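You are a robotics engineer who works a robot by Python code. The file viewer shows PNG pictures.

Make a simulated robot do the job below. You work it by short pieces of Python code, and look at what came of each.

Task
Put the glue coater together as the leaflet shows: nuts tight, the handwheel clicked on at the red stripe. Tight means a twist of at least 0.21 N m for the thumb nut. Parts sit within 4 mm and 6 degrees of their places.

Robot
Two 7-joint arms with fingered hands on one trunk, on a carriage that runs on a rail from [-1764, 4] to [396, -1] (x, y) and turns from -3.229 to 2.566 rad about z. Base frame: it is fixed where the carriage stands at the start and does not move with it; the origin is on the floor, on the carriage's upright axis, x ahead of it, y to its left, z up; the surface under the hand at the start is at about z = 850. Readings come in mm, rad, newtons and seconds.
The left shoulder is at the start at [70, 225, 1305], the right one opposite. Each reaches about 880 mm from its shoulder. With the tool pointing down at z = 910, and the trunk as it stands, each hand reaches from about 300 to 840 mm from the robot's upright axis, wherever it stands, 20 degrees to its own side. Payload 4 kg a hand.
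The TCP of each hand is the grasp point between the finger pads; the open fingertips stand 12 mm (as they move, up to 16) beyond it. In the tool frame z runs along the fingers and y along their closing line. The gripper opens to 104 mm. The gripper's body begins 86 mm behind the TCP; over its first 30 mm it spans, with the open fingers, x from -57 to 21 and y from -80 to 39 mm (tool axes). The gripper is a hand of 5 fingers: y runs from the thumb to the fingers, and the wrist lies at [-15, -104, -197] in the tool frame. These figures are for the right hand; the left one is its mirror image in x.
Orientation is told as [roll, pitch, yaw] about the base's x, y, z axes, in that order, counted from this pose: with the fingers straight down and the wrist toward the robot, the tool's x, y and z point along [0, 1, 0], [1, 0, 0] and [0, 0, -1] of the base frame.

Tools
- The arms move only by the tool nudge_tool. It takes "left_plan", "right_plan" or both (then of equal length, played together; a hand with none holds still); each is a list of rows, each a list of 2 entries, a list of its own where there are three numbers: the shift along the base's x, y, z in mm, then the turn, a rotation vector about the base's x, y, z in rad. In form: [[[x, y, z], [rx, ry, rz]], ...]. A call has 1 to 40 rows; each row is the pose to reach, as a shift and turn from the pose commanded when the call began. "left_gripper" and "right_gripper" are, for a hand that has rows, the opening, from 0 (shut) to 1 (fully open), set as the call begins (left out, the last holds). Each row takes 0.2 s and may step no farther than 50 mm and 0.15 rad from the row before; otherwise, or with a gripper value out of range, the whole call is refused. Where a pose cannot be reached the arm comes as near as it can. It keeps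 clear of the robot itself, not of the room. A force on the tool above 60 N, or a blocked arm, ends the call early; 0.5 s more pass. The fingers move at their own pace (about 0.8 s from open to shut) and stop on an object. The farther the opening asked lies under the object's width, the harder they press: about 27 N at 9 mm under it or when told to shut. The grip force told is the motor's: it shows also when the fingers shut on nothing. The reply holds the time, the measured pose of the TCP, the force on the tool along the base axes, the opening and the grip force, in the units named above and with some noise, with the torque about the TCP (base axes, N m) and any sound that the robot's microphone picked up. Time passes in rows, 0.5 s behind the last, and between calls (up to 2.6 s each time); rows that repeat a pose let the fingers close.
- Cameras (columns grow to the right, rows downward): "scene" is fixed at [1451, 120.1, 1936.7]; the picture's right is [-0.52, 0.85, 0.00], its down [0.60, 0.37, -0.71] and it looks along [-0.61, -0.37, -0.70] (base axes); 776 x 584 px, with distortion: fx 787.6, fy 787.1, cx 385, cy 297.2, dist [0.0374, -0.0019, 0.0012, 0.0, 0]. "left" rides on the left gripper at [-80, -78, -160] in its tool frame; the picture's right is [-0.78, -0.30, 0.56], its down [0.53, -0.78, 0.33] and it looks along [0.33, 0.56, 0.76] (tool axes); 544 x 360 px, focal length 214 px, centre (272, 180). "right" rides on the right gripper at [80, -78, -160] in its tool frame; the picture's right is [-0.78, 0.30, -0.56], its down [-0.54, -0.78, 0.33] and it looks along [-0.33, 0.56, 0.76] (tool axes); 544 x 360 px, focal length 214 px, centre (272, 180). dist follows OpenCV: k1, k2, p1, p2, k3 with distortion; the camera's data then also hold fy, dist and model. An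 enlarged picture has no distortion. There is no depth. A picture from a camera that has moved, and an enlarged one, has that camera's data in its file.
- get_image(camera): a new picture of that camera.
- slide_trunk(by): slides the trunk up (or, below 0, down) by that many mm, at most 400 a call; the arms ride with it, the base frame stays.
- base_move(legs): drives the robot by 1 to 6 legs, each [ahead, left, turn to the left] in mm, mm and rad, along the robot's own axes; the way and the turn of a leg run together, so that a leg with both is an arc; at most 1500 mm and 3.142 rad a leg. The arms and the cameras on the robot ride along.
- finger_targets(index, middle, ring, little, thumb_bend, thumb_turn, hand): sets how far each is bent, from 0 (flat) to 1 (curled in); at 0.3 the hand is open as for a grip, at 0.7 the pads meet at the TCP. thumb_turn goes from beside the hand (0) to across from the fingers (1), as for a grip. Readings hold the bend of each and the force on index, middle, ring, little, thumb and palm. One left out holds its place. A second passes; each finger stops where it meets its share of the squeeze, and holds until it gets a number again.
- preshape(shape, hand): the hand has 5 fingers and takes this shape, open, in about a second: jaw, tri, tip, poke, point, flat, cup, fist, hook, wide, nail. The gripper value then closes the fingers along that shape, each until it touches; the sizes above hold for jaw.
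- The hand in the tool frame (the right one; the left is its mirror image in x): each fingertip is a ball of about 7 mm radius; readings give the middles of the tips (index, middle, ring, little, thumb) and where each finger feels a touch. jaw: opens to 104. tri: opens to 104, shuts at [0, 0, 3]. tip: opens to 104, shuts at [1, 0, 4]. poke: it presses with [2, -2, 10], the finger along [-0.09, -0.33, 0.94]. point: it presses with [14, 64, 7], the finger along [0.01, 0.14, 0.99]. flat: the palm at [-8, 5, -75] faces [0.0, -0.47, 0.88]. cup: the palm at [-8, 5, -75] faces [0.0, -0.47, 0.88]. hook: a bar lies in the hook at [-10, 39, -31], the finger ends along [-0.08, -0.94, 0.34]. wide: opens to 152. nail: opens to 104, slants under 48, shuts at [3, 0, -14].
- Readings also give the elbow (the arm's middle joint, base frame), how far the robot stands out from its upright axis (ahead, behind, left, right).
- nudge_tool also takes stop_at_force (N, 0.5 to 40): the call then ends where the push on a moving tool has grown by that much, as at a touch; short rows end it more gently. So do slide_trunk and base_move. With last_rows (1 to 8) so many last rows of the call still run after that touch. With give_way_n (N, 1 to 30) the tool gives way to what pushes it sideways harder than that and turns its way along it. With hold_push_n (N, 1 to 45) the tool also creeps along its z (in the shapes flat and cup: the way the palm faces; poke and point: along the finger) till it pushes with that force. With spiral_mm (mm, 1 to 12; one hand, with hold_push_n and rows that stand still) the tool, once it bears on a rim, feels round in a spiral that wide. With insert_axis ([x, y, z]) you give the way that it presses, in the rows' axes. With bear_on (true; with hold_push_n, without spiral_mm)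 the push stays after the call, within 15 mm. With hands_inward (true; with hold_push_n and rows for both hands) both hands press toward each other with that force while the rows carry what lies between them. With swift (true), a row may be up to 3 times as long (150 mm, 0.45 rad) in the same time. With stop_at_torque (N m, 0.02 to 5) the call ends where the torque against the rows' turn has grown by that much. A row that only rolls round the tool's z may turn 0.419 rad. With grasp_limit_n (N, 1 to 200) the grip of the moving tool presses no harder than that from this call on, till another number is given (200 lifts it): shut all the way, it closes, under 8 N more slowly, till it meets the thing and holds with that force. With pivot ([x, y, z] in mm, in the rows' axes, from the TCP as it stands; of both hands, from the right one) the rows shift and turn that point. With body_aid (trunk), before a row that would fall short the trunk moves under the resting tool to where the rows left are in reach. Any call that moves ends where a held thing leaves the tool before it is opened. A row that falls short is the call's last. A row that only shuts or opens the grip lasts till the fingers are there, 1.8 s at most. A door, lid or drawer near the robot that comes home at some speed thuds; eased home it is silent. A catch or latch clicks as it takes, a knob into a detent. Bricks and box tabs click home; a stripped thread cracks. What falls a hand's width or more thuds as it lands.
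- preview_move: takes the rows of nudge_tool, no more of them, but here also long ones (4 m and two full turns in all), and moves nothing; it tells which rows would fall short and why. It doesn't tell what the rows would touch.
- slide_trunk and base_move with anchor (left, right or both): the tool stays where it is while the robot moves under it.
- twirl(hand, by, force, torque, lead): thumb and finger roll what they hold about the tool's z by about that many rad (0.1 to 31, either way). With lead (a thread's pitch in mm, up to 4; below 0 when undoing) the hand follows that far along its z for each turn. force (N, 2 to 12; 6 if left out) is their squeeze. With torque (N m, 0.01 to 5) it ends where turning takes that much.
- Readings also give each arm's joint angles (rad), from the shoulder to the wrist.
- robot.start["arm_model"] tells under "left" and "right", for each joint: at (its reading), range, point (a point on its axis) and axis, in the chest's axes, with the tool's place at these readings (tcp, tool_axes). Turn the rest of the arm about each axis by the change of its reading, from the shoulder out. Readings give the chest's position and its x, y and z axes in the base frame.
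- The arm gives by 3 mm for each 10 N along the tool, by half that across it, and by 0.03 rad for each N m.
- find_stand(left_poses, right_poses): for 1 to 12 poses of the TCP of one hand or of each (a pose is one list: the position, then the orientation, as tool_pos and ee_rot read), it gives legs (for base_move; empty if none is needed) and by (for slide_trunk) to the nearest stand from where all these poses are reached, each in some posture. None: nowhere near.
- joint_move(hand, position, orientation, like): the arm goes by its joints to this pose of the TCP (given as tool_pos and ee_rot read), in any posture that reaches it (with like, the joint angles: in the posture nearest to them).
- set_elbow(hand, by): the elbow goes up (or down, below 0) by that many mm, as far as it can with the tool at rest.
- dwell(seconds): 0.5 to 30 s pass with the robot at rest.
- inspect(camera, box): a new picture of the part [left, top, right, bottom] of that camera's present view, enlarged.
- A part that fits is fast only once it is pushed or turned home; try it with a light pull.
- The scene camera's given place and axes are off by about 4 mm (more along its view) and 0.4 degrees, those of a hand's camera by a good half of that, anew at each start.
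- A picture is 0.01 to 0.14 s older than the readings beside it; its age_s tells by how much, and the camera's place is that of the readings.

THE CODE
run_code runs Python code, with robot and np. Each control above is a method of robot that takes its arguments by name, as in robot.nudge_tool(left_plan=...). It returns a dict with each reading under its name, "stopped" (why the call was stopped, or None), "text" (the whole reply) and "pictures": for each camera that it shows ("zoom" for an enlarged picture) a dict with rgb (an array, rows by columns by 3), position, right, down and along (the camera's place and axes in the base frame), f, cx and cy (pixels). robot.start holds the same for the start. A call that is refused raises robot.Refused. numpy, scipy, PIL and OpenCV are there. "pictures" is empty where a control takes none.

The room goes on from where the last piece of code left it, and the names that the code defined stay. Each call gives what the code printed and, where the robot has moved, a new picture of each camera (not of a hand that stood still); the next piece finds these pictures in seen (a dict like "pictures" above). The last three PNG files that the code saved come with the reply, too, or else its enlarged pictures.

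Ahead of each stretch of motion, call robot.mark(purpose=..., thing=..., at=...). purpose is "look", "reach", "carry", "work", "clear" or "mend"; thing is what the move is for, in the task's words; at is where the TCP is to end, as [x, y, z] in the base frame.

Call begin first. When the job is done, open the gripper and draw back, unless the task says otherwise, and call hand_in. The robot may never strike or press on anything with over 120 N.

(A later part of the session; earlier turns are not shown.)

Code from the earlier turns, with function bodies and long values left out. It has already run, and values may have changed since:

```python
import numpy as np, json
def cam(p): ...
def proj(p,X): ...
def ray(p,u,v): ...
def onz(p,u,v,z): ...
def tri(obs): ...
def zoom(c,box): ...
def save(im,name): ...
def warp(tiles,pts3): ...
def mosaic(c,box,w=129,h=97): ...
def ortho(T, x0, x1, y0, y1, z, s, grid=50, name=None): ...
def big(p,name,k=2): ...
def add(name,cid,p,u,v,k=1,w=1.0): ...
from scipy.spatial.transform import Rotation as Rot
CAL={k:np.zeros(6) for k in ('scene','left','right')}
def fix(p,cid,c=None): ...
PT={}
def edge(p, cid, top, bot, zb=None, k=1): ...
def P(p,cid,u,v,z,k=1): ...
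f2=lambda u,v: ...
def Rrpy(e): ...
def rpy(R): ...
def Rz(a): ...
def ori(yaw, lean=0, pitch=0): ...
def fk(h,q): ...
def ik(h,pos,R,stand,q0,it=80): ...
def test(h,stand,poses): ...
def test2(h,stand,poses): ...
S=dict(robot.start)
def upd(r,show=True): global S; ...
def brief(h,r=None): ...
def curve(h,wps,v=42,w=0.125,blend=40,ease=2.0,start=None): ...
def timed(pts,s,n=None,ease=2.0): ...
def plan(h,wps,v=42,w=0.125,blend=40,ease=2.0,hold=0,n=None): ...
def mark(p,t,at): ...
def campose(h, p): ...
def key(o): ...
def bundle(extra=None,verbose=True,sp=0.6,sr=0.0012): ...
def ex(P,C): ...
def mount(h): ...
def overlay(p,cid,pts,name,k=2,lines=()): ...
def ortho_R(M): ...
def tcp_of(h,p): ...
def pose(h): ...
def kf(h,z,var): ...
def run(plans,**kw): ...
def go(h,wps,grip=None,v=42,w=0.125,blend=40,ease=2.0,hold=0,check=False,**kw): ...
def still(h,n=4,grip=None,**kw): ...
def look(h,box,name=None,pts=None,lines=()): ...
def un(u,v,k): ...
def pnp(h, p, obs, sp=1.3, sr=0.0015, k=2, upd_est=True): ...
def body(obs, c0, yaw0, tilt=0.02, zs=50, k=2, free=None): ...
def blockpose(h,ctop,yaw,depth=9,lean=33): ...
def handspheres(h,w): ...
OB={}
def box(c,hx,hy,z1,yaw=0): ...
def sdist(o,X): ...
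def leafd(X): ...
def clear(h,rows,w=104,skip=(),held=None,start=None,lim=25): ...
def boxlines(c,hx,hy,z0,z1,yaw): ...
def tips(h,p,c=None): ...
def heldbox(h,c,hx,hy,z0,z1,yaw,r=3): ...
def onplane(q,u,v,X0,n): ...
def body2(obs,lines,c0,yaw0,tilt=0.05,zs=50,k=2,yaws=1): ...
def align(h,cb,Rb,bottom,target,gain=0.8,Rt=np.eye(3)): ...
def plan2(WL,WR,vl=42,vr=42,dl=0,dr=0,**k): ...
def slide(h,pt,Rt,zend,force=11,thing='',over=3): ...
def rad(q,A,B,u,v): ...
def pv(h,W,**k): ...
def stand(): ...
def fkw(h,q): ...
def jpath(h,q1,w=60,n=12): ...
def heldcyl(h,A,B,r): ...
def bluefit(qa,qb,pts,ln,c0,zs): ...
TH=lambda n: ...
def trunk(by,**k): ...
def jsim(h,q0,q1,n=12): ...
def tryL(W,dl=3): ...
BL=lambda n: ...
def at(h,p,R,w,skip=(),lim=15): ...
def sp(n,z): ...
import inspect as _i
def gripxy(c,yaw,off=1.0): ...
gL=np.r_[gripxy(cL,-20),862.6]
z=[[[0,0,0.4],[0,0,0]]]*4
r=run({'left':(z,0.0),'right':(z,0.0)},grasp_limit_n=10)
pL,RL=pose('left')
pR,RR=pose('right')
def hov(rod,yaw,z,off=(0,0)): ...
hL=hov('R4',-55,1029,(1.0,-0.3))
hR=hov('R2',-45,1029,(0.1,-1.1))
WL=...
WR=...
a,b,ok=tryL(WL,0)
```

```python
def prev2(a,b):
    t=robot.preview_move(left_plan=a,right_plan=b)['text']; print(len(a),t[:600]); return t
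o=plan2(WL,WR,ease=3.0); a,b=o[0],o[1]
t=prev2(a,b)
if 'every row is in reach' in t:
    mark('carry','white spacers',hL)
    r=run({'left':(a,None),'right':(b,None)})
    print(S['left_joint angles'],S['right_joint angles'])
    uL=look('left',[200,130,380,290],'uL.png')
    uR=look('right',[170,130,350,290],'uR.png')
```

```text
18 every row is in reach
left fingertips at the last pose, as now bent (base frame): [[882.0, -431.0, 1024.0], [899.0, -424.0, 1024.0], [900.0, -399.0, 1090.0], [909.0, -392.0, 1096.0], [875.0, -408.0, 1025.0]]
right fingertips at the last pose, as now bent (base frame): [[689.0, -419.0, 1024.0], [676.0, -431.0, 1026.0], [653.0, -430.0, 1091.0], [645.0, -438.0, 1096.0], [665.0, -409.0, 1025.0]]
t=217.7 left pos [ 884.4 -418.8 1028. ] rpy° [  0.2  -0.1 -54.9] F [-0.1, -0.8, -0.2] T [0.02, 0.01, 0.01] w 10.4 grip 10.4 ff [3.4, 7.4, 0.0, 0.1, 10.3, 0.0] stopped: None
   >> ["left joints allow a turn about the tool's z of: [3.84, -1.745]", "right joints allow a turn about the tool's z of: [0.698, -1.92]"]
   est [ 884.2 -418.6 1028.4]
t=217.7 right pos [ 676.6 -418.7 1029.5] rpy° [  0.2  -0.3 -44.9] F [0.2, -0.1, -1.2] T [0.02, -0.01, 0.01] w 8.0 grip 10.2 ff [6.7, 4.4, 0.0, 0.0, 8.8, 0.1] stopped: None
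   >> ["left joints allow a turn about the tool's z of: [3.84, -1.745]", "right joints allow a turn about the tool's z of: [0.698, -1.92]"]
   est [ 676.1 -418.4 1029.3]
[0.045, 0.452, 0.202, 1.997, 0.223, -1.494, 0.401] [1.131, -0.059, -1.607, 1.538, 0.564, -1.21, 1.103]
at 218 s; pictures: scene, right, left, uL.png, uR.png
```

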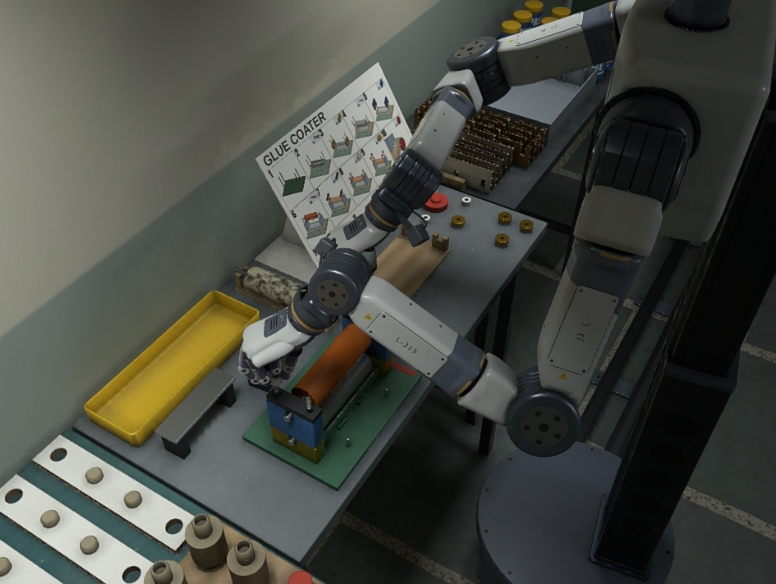

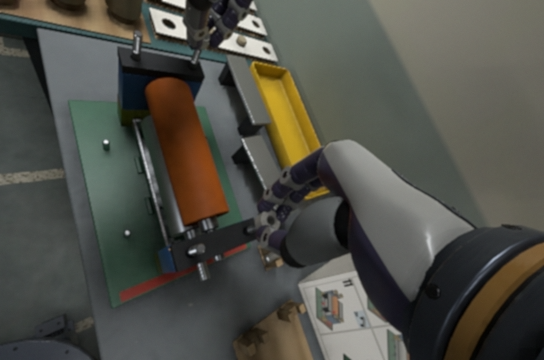

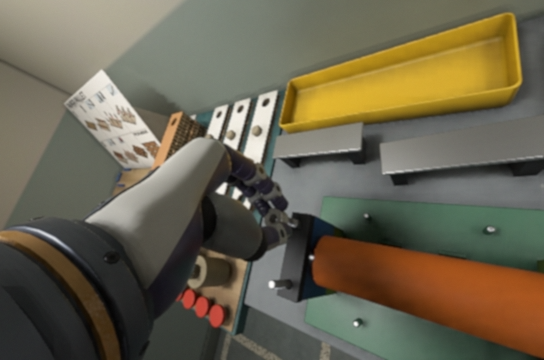

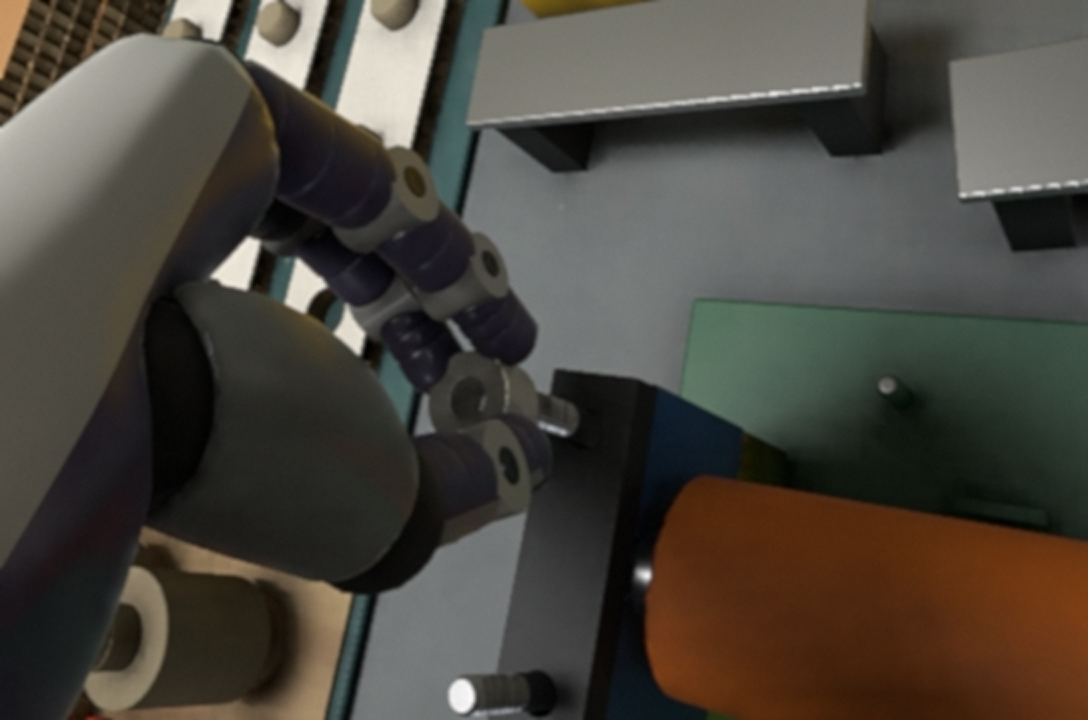

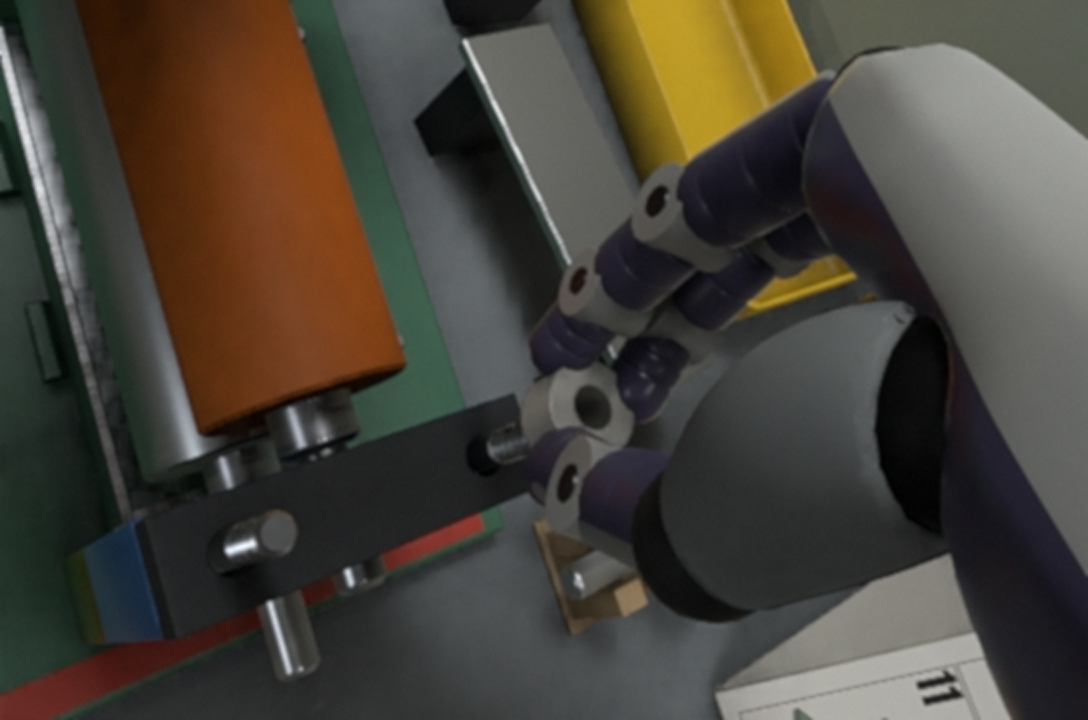

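```python
def circ(c,ax,r,n=48):
    ax=np.array(ax,float); ax/=np.linalg.norm(ax)
    e1=np.cross(ax,[0,1,0.01]); e1/=np.linalg.norm(e1); e2=np.cross(ax,e1)
    t=np.linspace(0,2*np.pi,n+1)
    return np.array(c)+r*(np.outer(np.cos(t),e1)+np.outer(np.sin(t),e2))
def cyllines(top,ax,r,h,rh=None):
    ax=np.array(ax,float); ax/=np.linalg.norm(ax); L=[]
    cs=[circ(top,ax,r),circ(np.array(top)-h*ax,ax,r)]
    if rh: cs.append(circ(top,ax,rh))
    for c in cs: L+= [(c[i],c[i+1]) for i in range(0,len(c)-1,2)]
    return L
cl=pnp('left',uL,[(uL,'R3t',462,695),(uL,'D4t',888,385)])
cr=pnp('right',uR,[(uR,'R1t',279,532)],upd_est=False)
vL=look('left',[245,190,335,250],'vL.png')
vR=look('right',[222,192,312,252],'vR.png')
wR=look('right',[150,10,240,70],'wR.png')
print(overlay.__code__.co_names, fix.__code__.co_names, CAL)
```

```text
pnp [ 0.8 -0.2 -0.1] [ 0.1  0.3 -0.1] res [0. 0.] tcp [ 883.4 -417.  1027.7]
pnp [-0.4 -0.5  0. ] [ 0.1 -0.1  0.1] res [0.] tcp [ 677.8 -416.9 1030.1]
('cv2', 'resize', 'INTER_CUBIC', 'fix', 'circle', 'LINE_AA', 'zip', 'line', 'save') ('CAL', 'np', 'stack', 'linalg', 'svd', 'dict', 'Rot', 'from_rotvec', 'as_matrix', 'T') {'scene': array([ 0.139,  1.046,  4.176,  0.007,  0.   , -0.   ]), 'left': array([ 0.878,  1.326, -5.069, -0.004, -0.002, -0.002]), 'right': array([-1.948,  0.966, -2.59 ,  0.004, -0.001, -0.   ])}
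at 218 s; pictures: vL.png, vR.png, wR.png
```

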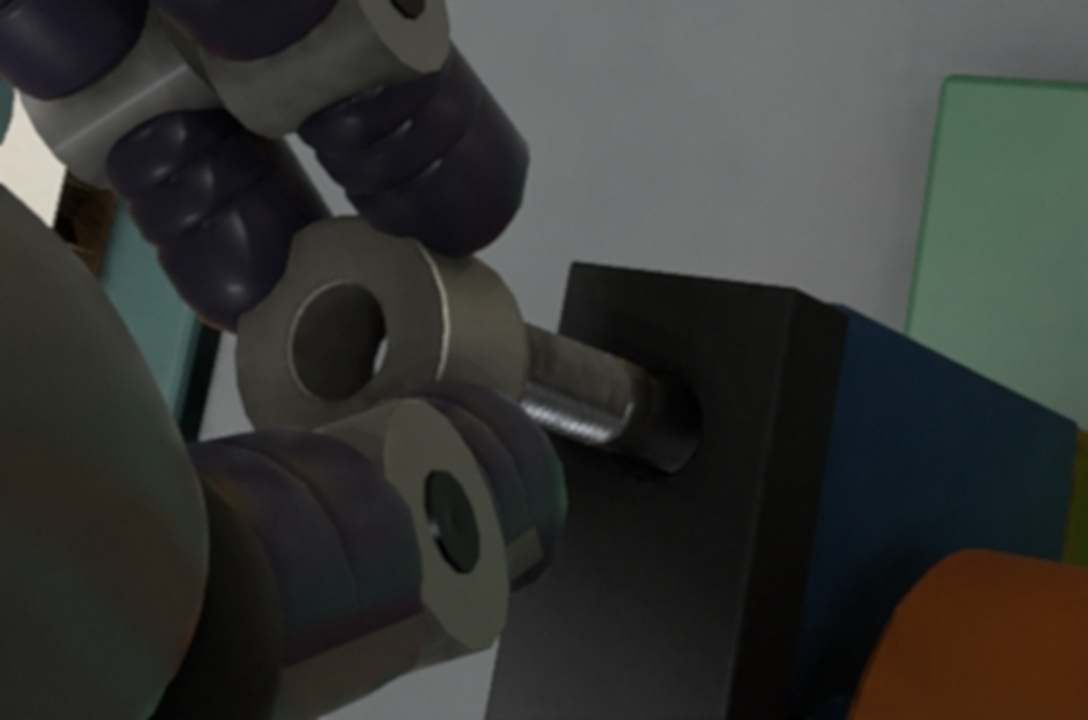

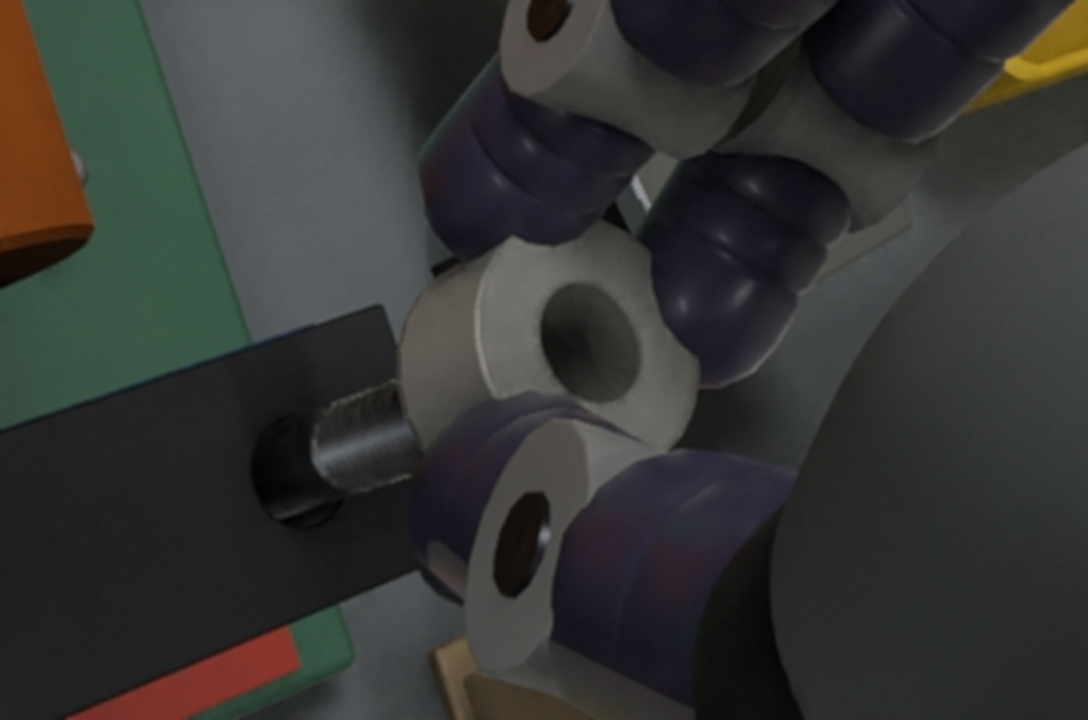

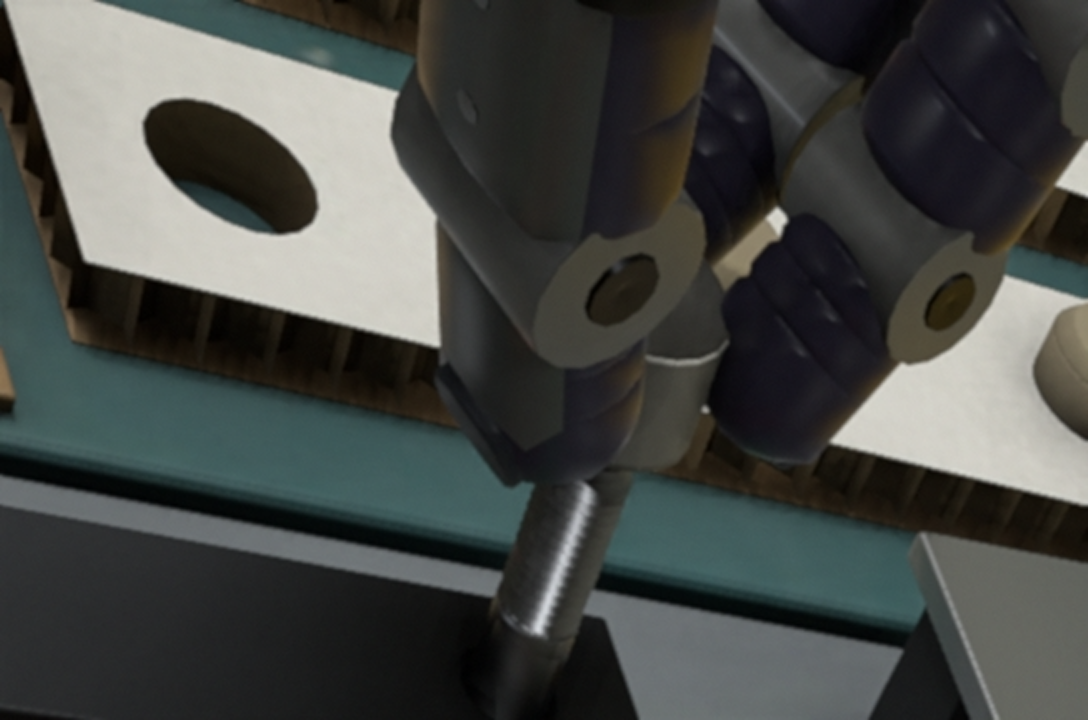

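```python
from scipy.optimize import least_squares
def rayw(p,u,v,k=2):
    d=np.array(p['along'])+((u+.5)/k-.5-p['cx'])/p['f']*np.array(p['right'])+((v+.5)/k-.5-p['cy'])/p['f']*np.array(p['down'])
    return np.array(p['position'],float),d/np.linalg.norm(d)
print(rayw(fix(vL,'left'),300,300), ray(fix(vL,'left'),150,150))
def ringfit(cams,top0,r,h,rh0,zs=0.7,xys=2.0,tilt=0.15,rs=0.15,verbose=True):
    # cams: list of dict(cid, pts=[(pic,name|xyz,u,v)], rods=[(pic,rodname,u,v)], top=[(pic,u,v)], hole=[...], bot=[...], holebot=[...], side=[...], own=bool)
    n=len(cams)
    def res(x,show=False):
        T=top0+x[:3]; ax=np.array([x[3],x[4],1.]); ax/=np.linalg.norm(ax); rr=r+x[5]; rh=rh0+x[6]
        out=[x[0]/xys,x[1]/xys,x[2]/zs,x[3]/tilt,x[4]/tilt,x[5]/rs,x[6]/0.3]
        for i,cm in enumerate(cams):
            d=x[7+6*i:13+6*i]; out+=list(d[:3]/1.0)+list(d[3:]/0.002)
            Q=Rot.from_rotvec(d[3:]).as_matrix()
            def RW(p,u,v):
                o,e=rayw(fix(p,cm['cid']),u,v); return o+d[:3],Q@e
            for p,nm,u,v in cm.get('pts',[]):
                X=np.array(PT[nm] if isinstance(nm,str) else nm); o,e=RW(p,u,v); w=X-o; w=w-(w@e)*e; out+=list(w/0.3)
            for p,nm,u,v in cm.get('rods',[]):
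                X=np.array(PT[nm+'t']); o,e=RW(p,u,v); m=np.cross(e,[0,0,1]); m/=np.linalg.norm(m); out.append((abs((X-o)@m)-4.0)/0.2)
            for key,C,R_ in [('top',T,rr),('hole',T,rh),('bot',T-h*ax,rr),('holebot',T-h*ax,rh)]:
                for p,u,v in cm.get(key,[]):
                    o,e=RW(p,u,v); X=o+e*((C-o)@ax)/(e@ax); out.append((np.linalg.norm(X-C)-R_)/0.25)
            for p,u,v in cm.get('side',[]):
                o,e=RW(p,u,v); m=np.cross(e,ax); m/=np.linalg.norm(m); out.append((abs((T-o)@m)-rr)/0.25)
        return np.array(out)
    s=least_squares(res,np.zeros(7+6*n),x_scale=np.r_[[1,1,1,.05,.05,.1,.1],np.tile([1,1,1,.002,.002,.002],n)])
    x=s.x; T=top0+x[:3]; ax=np.array([x[3],x[4],1.]); ax/=np.linalg.norm(ax)
    cov=np.linalg.inv(s.jac.T@s.jac)
    if verbose:
        print('top',np.round(T,2),'bottom',np.round(T-h*ax,2),'tilt°',np.round(np.degrees(x[3:5]),1),'r',round(r+x[5],2),'rh',round(rh0+x[6],2),'sd',np.round(np.sqrt(np.diag(cov))[:5],2),'rms',round(np.sqrt(np.mean(s.fun**2)),2),'max',round(abs(s.fun).max(),1))
        for i in range(n): print('  cam',cams[i]['cid'],np.round(x[7+6*i:10+6*i],2),np.round(x[10+6*i:13+6*i]*1000,1))
    return T,ax,T-h*ax
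def L_(p,l): return [(p,u,v) for u,v in l]
camL=dict(cid='left',pts=[(uL,'R3t',462,695),(uL,'D4t',888,385)],rods=[(vL,'R4',530,323),(vL,'R4',630,363),(vL,'R4',524,406),(vL,'R4',590,444)],
  top=L_(vL,[(236,350),(245,408),(300,232),(345,215),(420,245),(440,285),(447,335),(440,375)]),
  hole=L_(vL,[(290,340),(301,305),(342,282),(375,300),(387,335),(372,378),(335,400),(300,380)]),
  bot=L_(vL,[(505,285),(524,330),(527,370),(520,398)]),holebot=L_(vL,[(375,360)]))
camR2=dict(cid='right',pts=[(uR,'R1t',279,532)],rods=[(wR,'R4',533,487),(wR,'R4',495,603),(wR,'R4',630,490),(wR,'R4',582,615),(vR,'R2',330,404),(vR,'R2',385,382),(vR,'R2',350,493),(vR,'R2',405,480)],
  top=L_(wR,[(650,358),(690,360),(720,345),(722,300),(705,262)]),bot=L_(wR,[(650,468),(680,460)]),side=L_(wR,[(712,385),(698,425)]))
pL,RL=pose('left'); pR,RR=pose('right'); print(pL,pR)
TL,aL,BL_=ringfit([camL],pL+[0.6,0.8,-1.5],9.5,10.4,4.4,zs=1.0)
TL,aL,BL_=ringfit([camL,camR2],pL+[0.6,0.8,-1.5],9.5,10.4,4.4,zs=1.0)
camR=dict(cid='right',pts=[(uR,'R1t',279,532)],rods=camR2['rods'],
  top=L_(vR,[(476,320),(480,290),(500,248),(485,385),(600,221),(630,232),(699,375),(690,420),(672,448)]),
  hole=L_(vR,[(541,325),(552,295),(580,282),(620,300),(641,350),(630,390),(600,402),(560,378)]),
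  bot=L_(vR,[(440,275),(412,305),(398,360),(405,410)]))
TR,aR,BR_=ringfit([camR],pR+[-0.7,0.8,-1.2],9.5,10.4,4.4,zs=1.0)
print(PT['R4t'],PT['R2t'])
```

```text
(array([ 769.063, -396.198, 1190.213]), array([ 0.597, -0.101, -0.796])) [ 0.597 -0.101 -0.796]
[ 883.674 -417.488 1027.94 ] [ 676.125 -418.401 1029.267]
top [ 884.65 -414.41 1028.45] bottom [ 884.13 -414.67 1018.07] tilt° [2.9 1.4] r 9.91 rh 4.54 sd [0.65 0.18 0.86 0.01 0.03] rms 1.16 max 4.8
  cam left [-0.39 -0.31 -0.93] [-0.6  0.9 -0.4]
top [ 885.31 -414.35 1027.86] bottom [ 884.73 -414.77 1017.48] tilt° [3.2 2.3] r 9.95 rh 4.56 sd [0.47 0.18 0.64 0.01 0.02] rms 1.09 max 4.4
  cam left [-0.12 -0.15 -0.76] [-1.3  1.5 -0.3]
  cam right [ 0.69 -0.54 -1.39] [ 1.1 -0.5 -1.2]
top [ 676.25 -415.86 1029.92] bottom [ 675.66 -415.41 1019.55] tilt° [ 3.3 -2.5] r 9.99 rh 4.52 sd [0.15 0.71 0.88 0.02 0.02] rms 0.95 max 3.3
  cam right [ 0.59 -0.58 -2.06] [ 0.7 -0.6 -0.3]
[ 884.507 -417.474 1009.816] [ 674.874 -417.211 1009.907]
at 218 s; pictures: none, as the robot has not moved
```

```python
TL,aL,BL_=ringfit([camL],pL+[0.6,1.8,-1.5],10,10.2,4.5,zs=1.0)
TL,aL,BL_=ringfit([camL,camR2],pL+[0.6,1.8,-1.5],10,10.2,4.5,zs=1.0)
TR,aR,BR_=ringfit([camR],pR+[0,1.5,-1.2],10,10.2,4.5,zs=1.0)
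print(S['left_fingertips'],S['right_fingertips'])
for h,T in [('left',TL),('right',TR)]:
    t,Rr=tcp_of(h,vL if h=='left' else vR); print(h,t,np.round((T-t)@Rr,2))
```

```text
top [ 885.24 -414.44 1027.77] bottom [ 884.52 -414.66 1017.6 ] tilt° [4.  1.3] r 10.16 rh 4.61 sd [0.65 0.18 0.86 0.01 0.03] rms 1.07 max 4.8
  cam left [-0.55 -0.3  -0.67] [-0.6  0.7 -0.3]
top [ 885.79 -414.36 1027.33] bottom [ 885.06 -414.79 1017.16] tilt° [4.1 2.4] r 10.19 rh 4.62 sd [0.47 0.18 0.64 0.01 0.02] rms 1.04 max 4.4
  cam left [-0.32 -0.15 -0.49] [-1.2  1.3 -0.2]
  cam right [ 0.72 -0.56 -1.49] [ 1.2 -0.3 -1.1]
top [ 676.21 -416.55 1029.31] bottom [ 675.6  -415.92 1019.15] tilt° [ 3.5 -3.6] r 10.2 rh 4.59 sd [0.15 0.7  0.88 0.02 0.02] rms 0.8 max 1.9
  cam right [ 0.63 -0.44 -1.59] [ 0.5 -0.6 -0.8]
[[-7.9, 9.1, 3.5], [8.6, 11.7, 4.0], [25.2, -4.1, -66.0], [37.0, -6.0, -70.7], [-1.4, -14.5, 2.9]] [[8.3, 9.0, 5.1], [-8.5, 9.2, 2.6], [-25.1, -4.0, -66.8], [-37.0, -4.8, -71.2], [0.0, -12.6, 2.6]]
left [ 884.143 -416.591 1028.042] [ 2.62 -0.88  0.73]
right [ 677.236 -417.145 1030.16 ] [-0.3  -1.15  0.84]
at 218 s; pictures: none, as the robot has not moved
```

```python
def ringrows(h,B,ax,rod,zb,gain=0.5,step=5.0,lead=(1.0,2.5,4.5),n=None):
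    p,R=pose(h)
    rv=np.cross(ax,[0,0,1.])*gain; Q=Rot.from_rotvec(rv).as_matrix()
    tgt=np.r_[PT[rod+'t'][:2],B[2]]
    sh=tgt+Q@(p-B)-p
    rows=[]
    for f,dz in zip((0.55,0.95,1.0),lead): rows.append([list(map(float,sh*f-[0,0,dz])),list(map(float,rv*f))])
    D=B[2]-zb
    m=n-3 if n else int(np.ceil((D-lead[-1])/step))
    for dz in np.linspace(lead[-1],D,m+1)[1:]: rows.append([list(map(float,sh-[0,0,dz])),list(map(float,rv))])
    return rows
BLm=np.array([884.9,-414.75,1017.3]); 
a=ringrows('left',BLm,aL,'R4',978.2,n=11); b=ringrows('right',BR_,aR,'R2',978.2,n=11)
print(np.round(np.array(a).reshape(-1,6),3)); print(np.round(np.array(b).reshape(-1,6)[[0,2,-1]],3))
mark('carry','white spacers',pose('left')[0]+a[-1][0])
r=run({'left':(a,None),'right':(b,None)},stop_at_force=4)
vL=look('left',[235,180,355,260],'vL.png')
vR=look('right',[200,182,320,262],'vR.png')
```

```text
[[ -0.424  -1.621  -1.061   0.012  -0.02    0.   ]
 [ -0.733  -2.801  -2.605   0.02   -0.034   0.   ]
 [ -0.771  -2.948  -4.611   0.021  -0.036   0.   ]
 [ -0.771  -2.948  -8.936   0.021  -0.036   0.   ]
 [ -0.771  -2.948 -13.261   0.021  -0.036   0.   ]
 [ -0.771  -2.948 -17.586   0.021  -0.036   0.   ]
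 [ -0.771  -2.948 -21.911   0.021  -0.036   0.   ]
 [ -0.771  -2.948 -26.236   0.021  -0.036   0.   ]
 [ -0.771  -2.948 -30.561   0.021  -0.036   0.   ]
 [ -0.771  -2.948 -34.886   0.021  -0.036   0.   ]
 [ -0.771  -2.948 -39.211   0.021  -0.036   0.   ]]
[[ -0.567  -0.537  -0.954  -0.017  -0.017   0.   ]
 [ -1.032  -0.976  -4.417  -0.031  -0.03    0.   ]
 [ -1.032  -0.976 -40.868  -0.031  -0.03    0.   ]]
t=220.6 left pos [ 882.9 -422.   993.8] rpy° [  2.4  -0.2 -54.8] F [0.1, 1.2, -0.9] T [0.03, 0.01, 0.0] w 9.7 grip 10.1 ff [2.5, 7.2, 0.0, 0.0, 10.4, 0.0] stopped: stopped in row 11 (right hand): the force on the tool changed by as much as was asked; the commanded pose now lies on the row's line, as far along as the tool got
   >> ["left joints allow a turn about the tool's z of: [3.665, -2.094]", "right joints allow a turn about the tool's z of: [0.698, -1.92]", "stopped in row 11 (right hand): the force on the tool changed by as much as was asked; the commanded pose now lies on the row's line, as far along as the tool got"]
   est [ 882.9 -422.   993.8]
t=220.6 right pos [ 674.6 -418.6  993.5] rpy° [  0.1  -2.9 -44.9] F [0.8, 0.7, 0.0] T [0.01, 0.01, -0.02] w 7.9 grip 9.9 ff [7.0, 4.9, 0.1, 0.1, 8.8, 0.1] stopped: stopped in row 11 (right hand): the force on the tool changed by as much as was asked; the commanded pose now lies on the row's line, as far along as the tool got
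   >> ["left joints allow a turn about the tool's z of: [3.665, -2.094]", "right joints allow a turn about the tool's z of: [0.698, -1.92]", "stopped in row 11 (right hand): the force on the tool changed by as much as was asked; the commanded pose now lies on the row's line, as far along as the tool got"]
   est [ 674.6 -418.6  993.5]
at 221 s; pictures: scene, right, left, vL.png, vR.png
```

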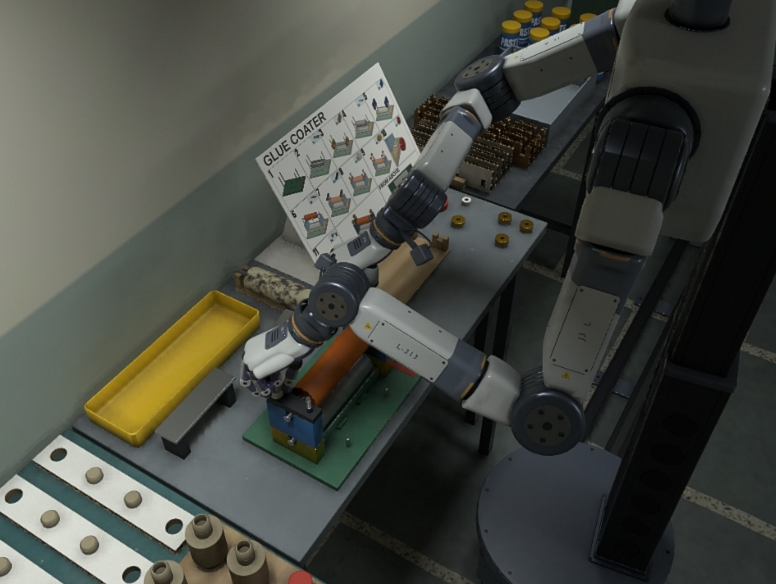

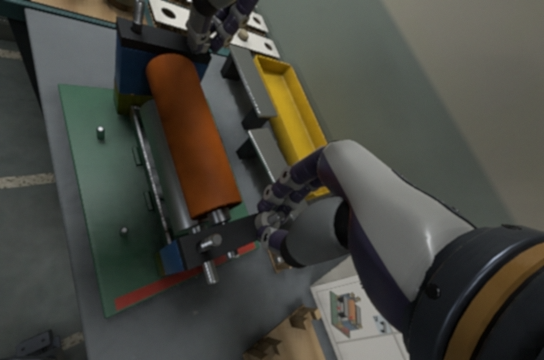

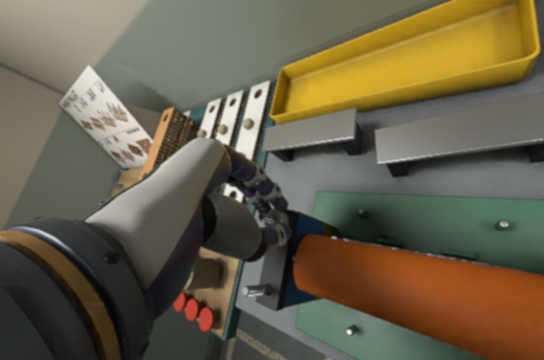

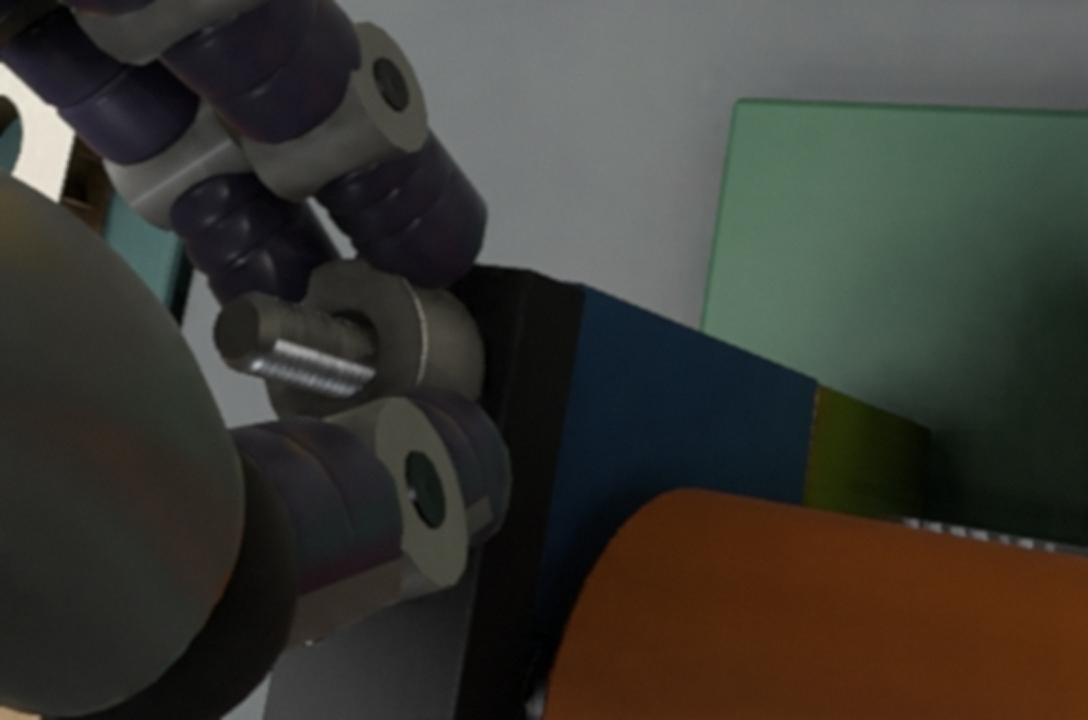

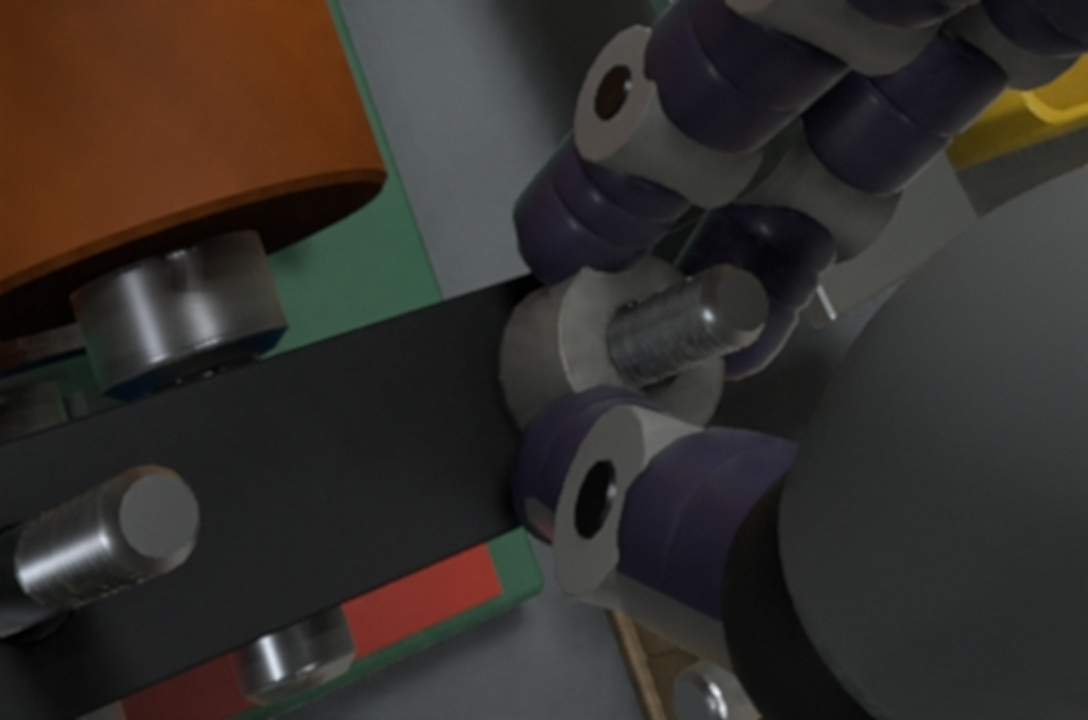

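```python
a=[[[0,0,-2.3],[0,0,0]],[[0,0,-4.4],[0,0,0]]]
r=run({'left':(a,None),'right':(a,None)},stop_at_force=6)
pL,RL=pose('left'); pR,RR=pose('right')
gS1=lambda y,z=862.8: np.r_[gripxy(PT['S1'],y,-0.5),z]
gS2=lambda y,z=862.8: np.r_[gripxy(PT['S2'],y,-0.5),z]
import itertools
for yl,yr in itertools.product([-100,-115,-130],[-20,-35,-50]):
    WL=[(pL+[0,0,55],ori(-55),20),(np.array([780,-370,1062.]),ori(-60)),(np.array([560,-380,1050.]),ori(-75)),(gS1(yl,930)+[30,25,0],ori(yl)),(gS1(yl),ori(yl))]
    WR=[(pR+[0,0,55],ori(-45),20),(np.array([560,-415,1050.]),ori(-45)),(np.array([300,-420,980.]),ori(yr)),(gS2(yr,920),ori(yr)),(gS2(yr),ori(yr))]
    o=plan2(WL,WR); t=robot.preview_move(left_plan=o[0],right_plan=o[1])['text']
    print(yl,yr,len(o[0]),t.split('\n')[0][:300])
```

```text
t=221.8 left pos [ 882.9 -421.7  991.9] rpy° [  2.4  -0.3 -54.8] F [-2.5, 1.4, 0.9] T [0.0, -0.02, 0.02] w 10.2 grip 9.8 ff [1.4, 6.0, 0.0, 0.0, 9.5, 0.0] stopped: stopped in row 2 (right hand): the force on the tool changed by as much as was asked; the commanded pose now lies on the row's line, as far along as the tool got
   >> ["left joints allow a turn about the tool's z of: [3.665, -2.094]", "right joints allow a turn about the tool's z of: [0.698, -1.92]", "stopped in row 2 (right hand): the force on the tool changed by as much as was asked; the commanded pose now lies on the row's line, as far along as the tool got"]
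   est [ 882.9 -421.7  991.9]
t=221.8 right pos [ 674.6 -418.3  993.1] rpy° [  0.1  -2.9 -44.9] F [0.1, 1.2, 0.5] T [-0.01, 0.0, 0.03] w 7.8 grip 10.2 ff [5.9, 4.6, 0.0, 0.1, 8.5, 0.0] stopped: stopped in row 2 (right hand): the force on the tool changed by as much as was asked; the commanded pose now lies on the row's line, as far along as the tool got
   >> ["left joints allow a turn about the tool's z of: [3.665, -2.094]", "right joints allow a turn about the tool's z of: [0.698, -1.92]", "stopped in row 2 (right hand): the force on the tool changed by as much as was asked; the commanded pose now lies on the row's line, as far along as the tool got"]
   est [ 674.6 -418.3  993.1]
-100 -20 21 every row is in reach
-100 -35 21 every row is in reach
-100 -50 21 every row is in reach
-115 -20 21 every row is in reach
-115 -35 21 every row is in reach
-115 -50 21 every row is in reach
-130 -20 21 every row is in reach
-130 -35 21 every row is in reach
-130 -50 21 every row is in reach
at 222 s; pictures: scene
```

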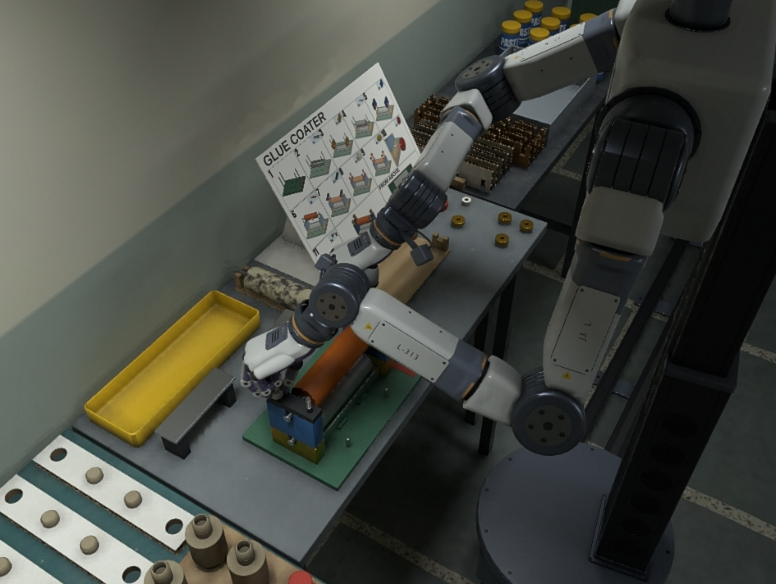

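```python
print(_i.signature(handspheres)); hs=handspheres('left',33); print(type(hs),np.shape(hs)); print(np.round(hs[-25:],0).tolist())
def hh(pl,Rl,pr,Rr,wl=33,wr=33):
    A=handspheres('left',wl); B=handspheres('right',wr)
    a_=pl+A[:,:3]@Rl.T; b_=pr+B[:,:3]@Rr.T
    D=np.linalg.norm(a_[:,None]-b_[None],axis=2)-A[:,3][:,None]-B[:,3][None]
    i,j=np.unravel_index(D.argmin(),D.shape); return round(D.min(),1),np.round(A[i],0).tolist(),np.round(B[j],0).tolist()
for k in ['S0','S3']: OB.pop(k,None)
for yl in [-90,-100,-115,-130]:
    print('L',yl); at('left',gS1(yl),ori(yl),33,skip=('table','S1'),lim=20)
for yr in [-20,-35,-50]:
    print('R',yr); at('right',gS2(yr),ori(yr),33,skip=('table','S2'),lim=25)
for yl,yr in itertools.product([-100,-115,-130],[-10,-20,-35,-50]):
    print(yl,yr,hh(gS1(yl),ori(yl),gS2(yr),ori(yr)))
```

```text
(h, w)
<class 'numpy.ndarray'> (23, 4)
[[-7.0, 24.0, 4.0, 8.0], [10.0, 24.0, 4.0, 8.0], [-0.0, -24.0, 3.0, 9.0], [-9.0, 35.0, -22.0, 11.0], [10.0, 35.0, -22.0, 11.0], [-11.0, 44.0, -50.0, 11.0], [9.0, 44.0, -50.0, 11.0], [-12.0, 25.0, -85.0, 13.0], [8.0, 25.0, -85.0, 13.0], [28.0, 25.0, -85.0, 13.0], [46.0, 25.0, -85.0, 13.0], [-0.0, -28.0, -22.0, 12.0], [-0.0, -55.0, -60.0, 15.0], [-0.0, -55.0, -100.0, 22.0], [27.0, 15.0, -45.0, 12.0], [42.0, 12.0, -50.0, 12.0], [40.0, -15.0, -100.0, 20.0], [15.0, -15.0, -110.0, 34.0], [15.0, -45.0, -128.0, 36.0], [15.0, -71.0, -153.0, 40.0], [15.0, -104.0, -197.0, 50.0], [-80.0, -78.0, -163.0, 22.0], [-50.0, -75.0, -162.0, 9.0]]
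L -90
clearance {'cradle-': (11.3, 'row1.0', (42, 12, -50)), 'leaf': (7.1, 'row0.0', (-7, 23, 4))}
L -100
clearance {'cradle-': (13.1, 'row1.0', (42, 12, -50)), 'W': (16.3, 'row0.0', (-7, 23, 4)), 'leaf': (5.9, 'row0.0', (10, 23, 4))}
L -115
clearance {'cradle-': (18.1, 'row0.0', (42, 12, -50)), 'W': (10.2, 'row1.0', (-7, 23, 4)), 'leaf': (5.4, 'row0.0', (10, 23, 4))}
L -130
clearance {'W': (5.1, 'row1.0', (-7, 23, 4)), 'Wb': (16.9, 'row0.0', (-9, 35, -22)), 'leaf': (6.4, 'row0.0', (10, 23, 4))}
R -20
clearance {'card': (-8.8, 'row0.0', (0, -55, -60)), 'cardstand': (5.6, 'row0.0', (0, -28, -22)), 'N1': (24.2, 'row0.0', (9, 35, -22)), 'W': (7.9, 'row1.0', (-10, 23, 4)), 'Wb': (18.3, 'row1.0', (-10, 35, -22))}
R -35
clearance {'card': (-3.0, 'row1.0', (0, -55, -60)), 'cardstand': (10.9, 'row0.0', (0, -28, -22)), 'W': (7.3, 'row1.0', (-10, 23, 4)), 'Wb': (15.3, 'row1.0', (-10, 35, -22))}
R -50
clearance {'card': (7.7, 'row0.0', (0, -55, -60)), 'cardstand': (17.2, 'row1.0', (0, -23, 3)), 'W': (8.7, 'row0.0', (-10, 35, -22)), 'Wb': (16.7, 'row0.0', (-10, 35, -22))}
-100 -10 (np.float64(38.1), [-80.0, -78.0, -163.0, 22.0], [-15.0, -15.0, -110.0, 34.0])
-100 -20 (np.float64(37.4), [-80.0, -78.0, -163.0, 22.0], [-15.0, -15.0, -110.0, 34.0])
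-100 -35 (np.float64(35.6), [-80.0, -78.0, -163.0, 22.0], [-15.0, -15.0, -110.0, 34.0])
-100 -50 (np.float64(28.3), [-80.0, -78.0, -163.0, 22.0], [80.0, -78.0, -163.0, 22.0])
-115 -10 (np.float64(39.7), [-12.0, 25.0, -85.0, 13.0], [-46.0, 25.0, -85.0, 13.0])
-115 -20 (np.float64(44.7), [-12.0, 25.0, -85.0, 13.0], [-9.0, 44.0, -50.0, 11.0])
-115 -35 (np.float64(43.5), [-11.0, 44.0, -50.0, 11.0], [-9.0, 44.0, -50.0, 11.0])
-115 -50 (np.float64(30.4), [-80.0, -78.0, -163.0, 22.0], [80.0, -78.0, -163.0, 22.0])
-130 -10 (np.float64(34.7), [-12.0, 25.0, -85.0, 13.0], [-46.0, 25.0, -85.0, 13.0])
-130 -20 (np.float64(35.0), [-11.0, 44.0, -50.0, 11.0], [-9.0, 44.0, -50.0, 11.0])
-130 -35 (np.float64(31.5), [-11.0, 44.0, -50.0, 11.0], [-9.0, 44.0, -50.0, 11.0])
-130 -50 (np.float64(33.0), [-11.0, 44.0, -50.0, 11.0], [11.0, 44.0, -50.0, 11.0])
at 222 s; pictures: none, as the robot has not moved
```

```python
def hhpath(a,b,wl=33,wr=33):
    pl,Rl=pose('left'); pr,Rr=pose('right'); out=[]
    for i,(x,y) in enumerate(zip(a,b)):
        out.append(hh(pl+x[0],Rot.from_rotvec(x[1]).as_matrix()@Rl,pr+y[0],Rot.from_rotvec(y[1]).as_matrix()@Rr,wl,wr)[0])
    print('hand-hand',np.round(out).astype(int).tolist())
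pL,RL=pose('left'); pR,RR=pose('right')
yl,yr=-112,-53
WL=[(pL+[0,0,60],ori(-55),18),(np.array([780,-375,1065.]),ori(-60)),(np.array([600,-385,1058.]),ori(-75)),(np.array([380,-450,985.]),ori(-102)),(gS1(yl,930)+[6,8,0],ori(yl),20),(gS1(yl,890),ori(yl))]
WR=[(pR+[0,0,58],ori(-45),18),(np.array([560,-415,1050.]),ori(-45)),(np.array([280,-435,975.]),ori(-50)),(gS2(yr,930)+[8,3,0],ori(yr),20),(gS2(yr,890),ori(yr))]
o=plan2(WL,WR,dl=2,dr=2); a,b=o[0],o[1]
t=prev2(a,b); hhpath(a,b,28,28)
clear('left',a,w=28,skip=('table',),lim=20); clear('right',b,w=28,skip=('table',),lim=20)
print(np.round(np.array(a).reshape(-1,6)[:7],2))
```

```text
23 every row is in reach
left fingertips at the last pose, as now bent (base frame): [[247.0, -506.0, 888.0], [261.0, -518.0, 887.0], [281.0, -510.0, 956.0], [292.0, -513.0, 960.0], [262.0, -493.0, 888.0]]
right fingertips at the last pose, as now bent (base frame): [[166.0, -459.0, 885.0], [152.0, -471.0, 886.0], [132.0, -471.0, 955.0], [122.0, -477.0, 960.0], [146.0, -449.0, 887.0]]
hand-hand [66, 66, 67, 70, 85, 86, 82, 81, 81, 84, 87, 91, 96, 102, 108, 115, 122, 112, 87, 58, 34, 24, 24]
clearance {'R4': (6.0, 'row2.4', (0, -21, 3)), 'Gfar': (2.3, 'row2.0', (0, -21, 3)), 'orange': (2.1, 'row2.0', (0, -21, 3)), 'S1': (18.5, 'row23.0', (0, -21, 3))}
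clearance {'R2': (7.5, 'row0.0', (0, -21, 3)), 'Gnear': (2.8, 'row0.0', (0, -21, 3)), 'orange': (8.1, 'row0.0', (7, 21, 4)), 'S2': (18.5, 'row19.0', (0, -21, 3))}
[[  0.     0.     0.     0.     0.     0.  ]
 [  0.     0.     0.     0.     0.     0.  ]
 [  0.     0.    10.04  -0.     0.01  -0.  ]
 [  0.     0.    40.15  -0.01   0.02  -0.  ]
 [-23.7   10.76  63.02  -0.02   0.04  -0.02]
 [-60.02  27.24  67.66  -0.02   0.04  -0.05]
 [-97.56  40.71  71.28  -0.02   0.04  -0.09]]
at 222 s; pictures: scene
```

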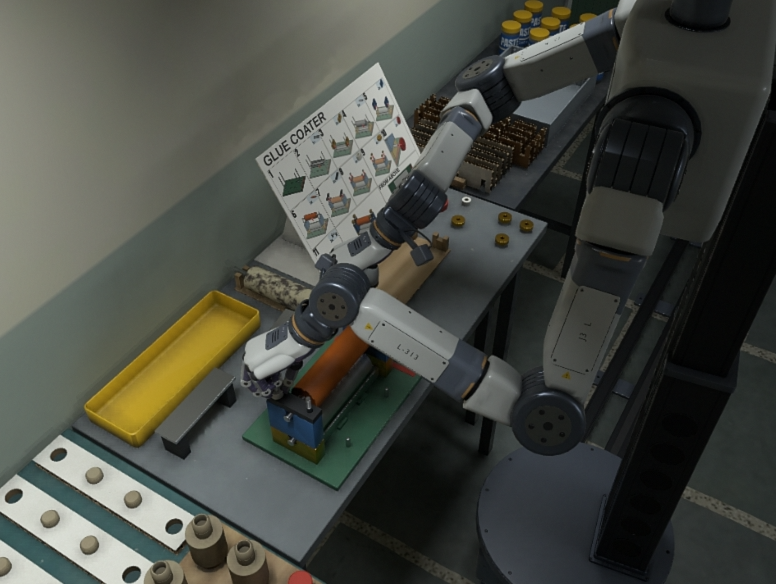

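```python
yl,yr=-114,-50
WL=[(pL+[0,0,62],ori(-55),18),(np.array([780,-375,1065.]),ori(-60)),(np.array([600,-385,1058.]),ori(-75)),(np.array([380,-450,985.]),ori(-102)),(gS1(yl,930)+[6,8,0],ori(yl),20),(gS1(yl,888),ori(yl))]
WR=[(pR+[0,0,60],ori(-45),18),(np.array([560,-415,1050.]),ori(-45)),(np.array([280,-435,975.]),ori(-48)),(gS2(yr,930)+[8,3,0],ori(yr),20),(gS2(yr,888),ori(yr))]
o=plan2(WL,WR,dl=2,dr=2); a,b=o[0],o[1]
t=prev2(a,b); hhpath(a,b,28,28)
if 'every row is in reach' in t:
    mark('reach','white spacers',WL[-1][0])
    r=run({'left':(a,0.27),'right':(b,0.27)})
    print(S['left_joint angles'],S['right_joint angles'])
    uL=look('left',[200,120,400,300],'uL.png')
    uR=look('right',[140,120,340,300],'uR.png')
    sc=look('scene',[240,280,420,440],'sc.png')
```

```text
23 every row is in reach
left fingertips at the last pose, as now bent (base frame): [[247.0, -506.0, 886.0], [261.0, -519.0, 885.0], [280.0, -511.0, 954.0], [292.0, -514.0, 958.0], [262.0, -493.0, 886.0]]
right fingertips at the last pose, as now bent (base frame): [[166.0, -459.0, 883.0], [153.0, -471.0, 884.0], [133.0, -472.0, 953.0], [123.0, -479.0, 958.0], [146.0, -450.0, 885.0]]
hand-hand [66, 66, 67, 69, 85, 86, 82, 81, 83, 85, 89, 94, 100, 106, 113, 120, 128, 117, 93, 64, 39, 30, 30]
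t=227.7 left pos [ 255.  -504.8  888. ] rpy° [  -0.1    0.1 -114.2] F [0.3, -0.4, 0.6] T [0.02, -0.02, -0.02] w 29.3 grip 0.0 ff [0.0, 0.0, 0.0, 0.0, 0.0, 0.0] stopped: None
   >> ["left joints allow a turn about the tool's z of: [1.222, -0.175]", "right joints allow a turn about the tool's z of: [1.571, -0.175]"]
   est [ 255.4 -504.7  888. ]
t=227.7 right pos [ 154.9 -458.7  886.5] rpy° [  0.1   0.1 -50. ] F [0.3, -0.2, -1.2] T [0.0, 0.02, 0.02] w 27.5 grip 0.1 ff [0.0, 0.0, 0.0, 0.0, 0.0, 0.1] stopped: None
   >> ["left joints allow a turn about the tool's z of: [1.222, -0.175]", "right joints allow a turn about the tool's z of: [1.571, -0.175]"]
   est [ 154.5 -458.3  887. ]
[0.745, -0.166, -1.454, 1.122, 0.237, -0.977, 0.892] [0.799, 1.257, -1.674, 1.857, 0.389, -0.305, 0.829]
at 228 s; pictures: scene, right, left, uL.png, uR.png, sc.png
```

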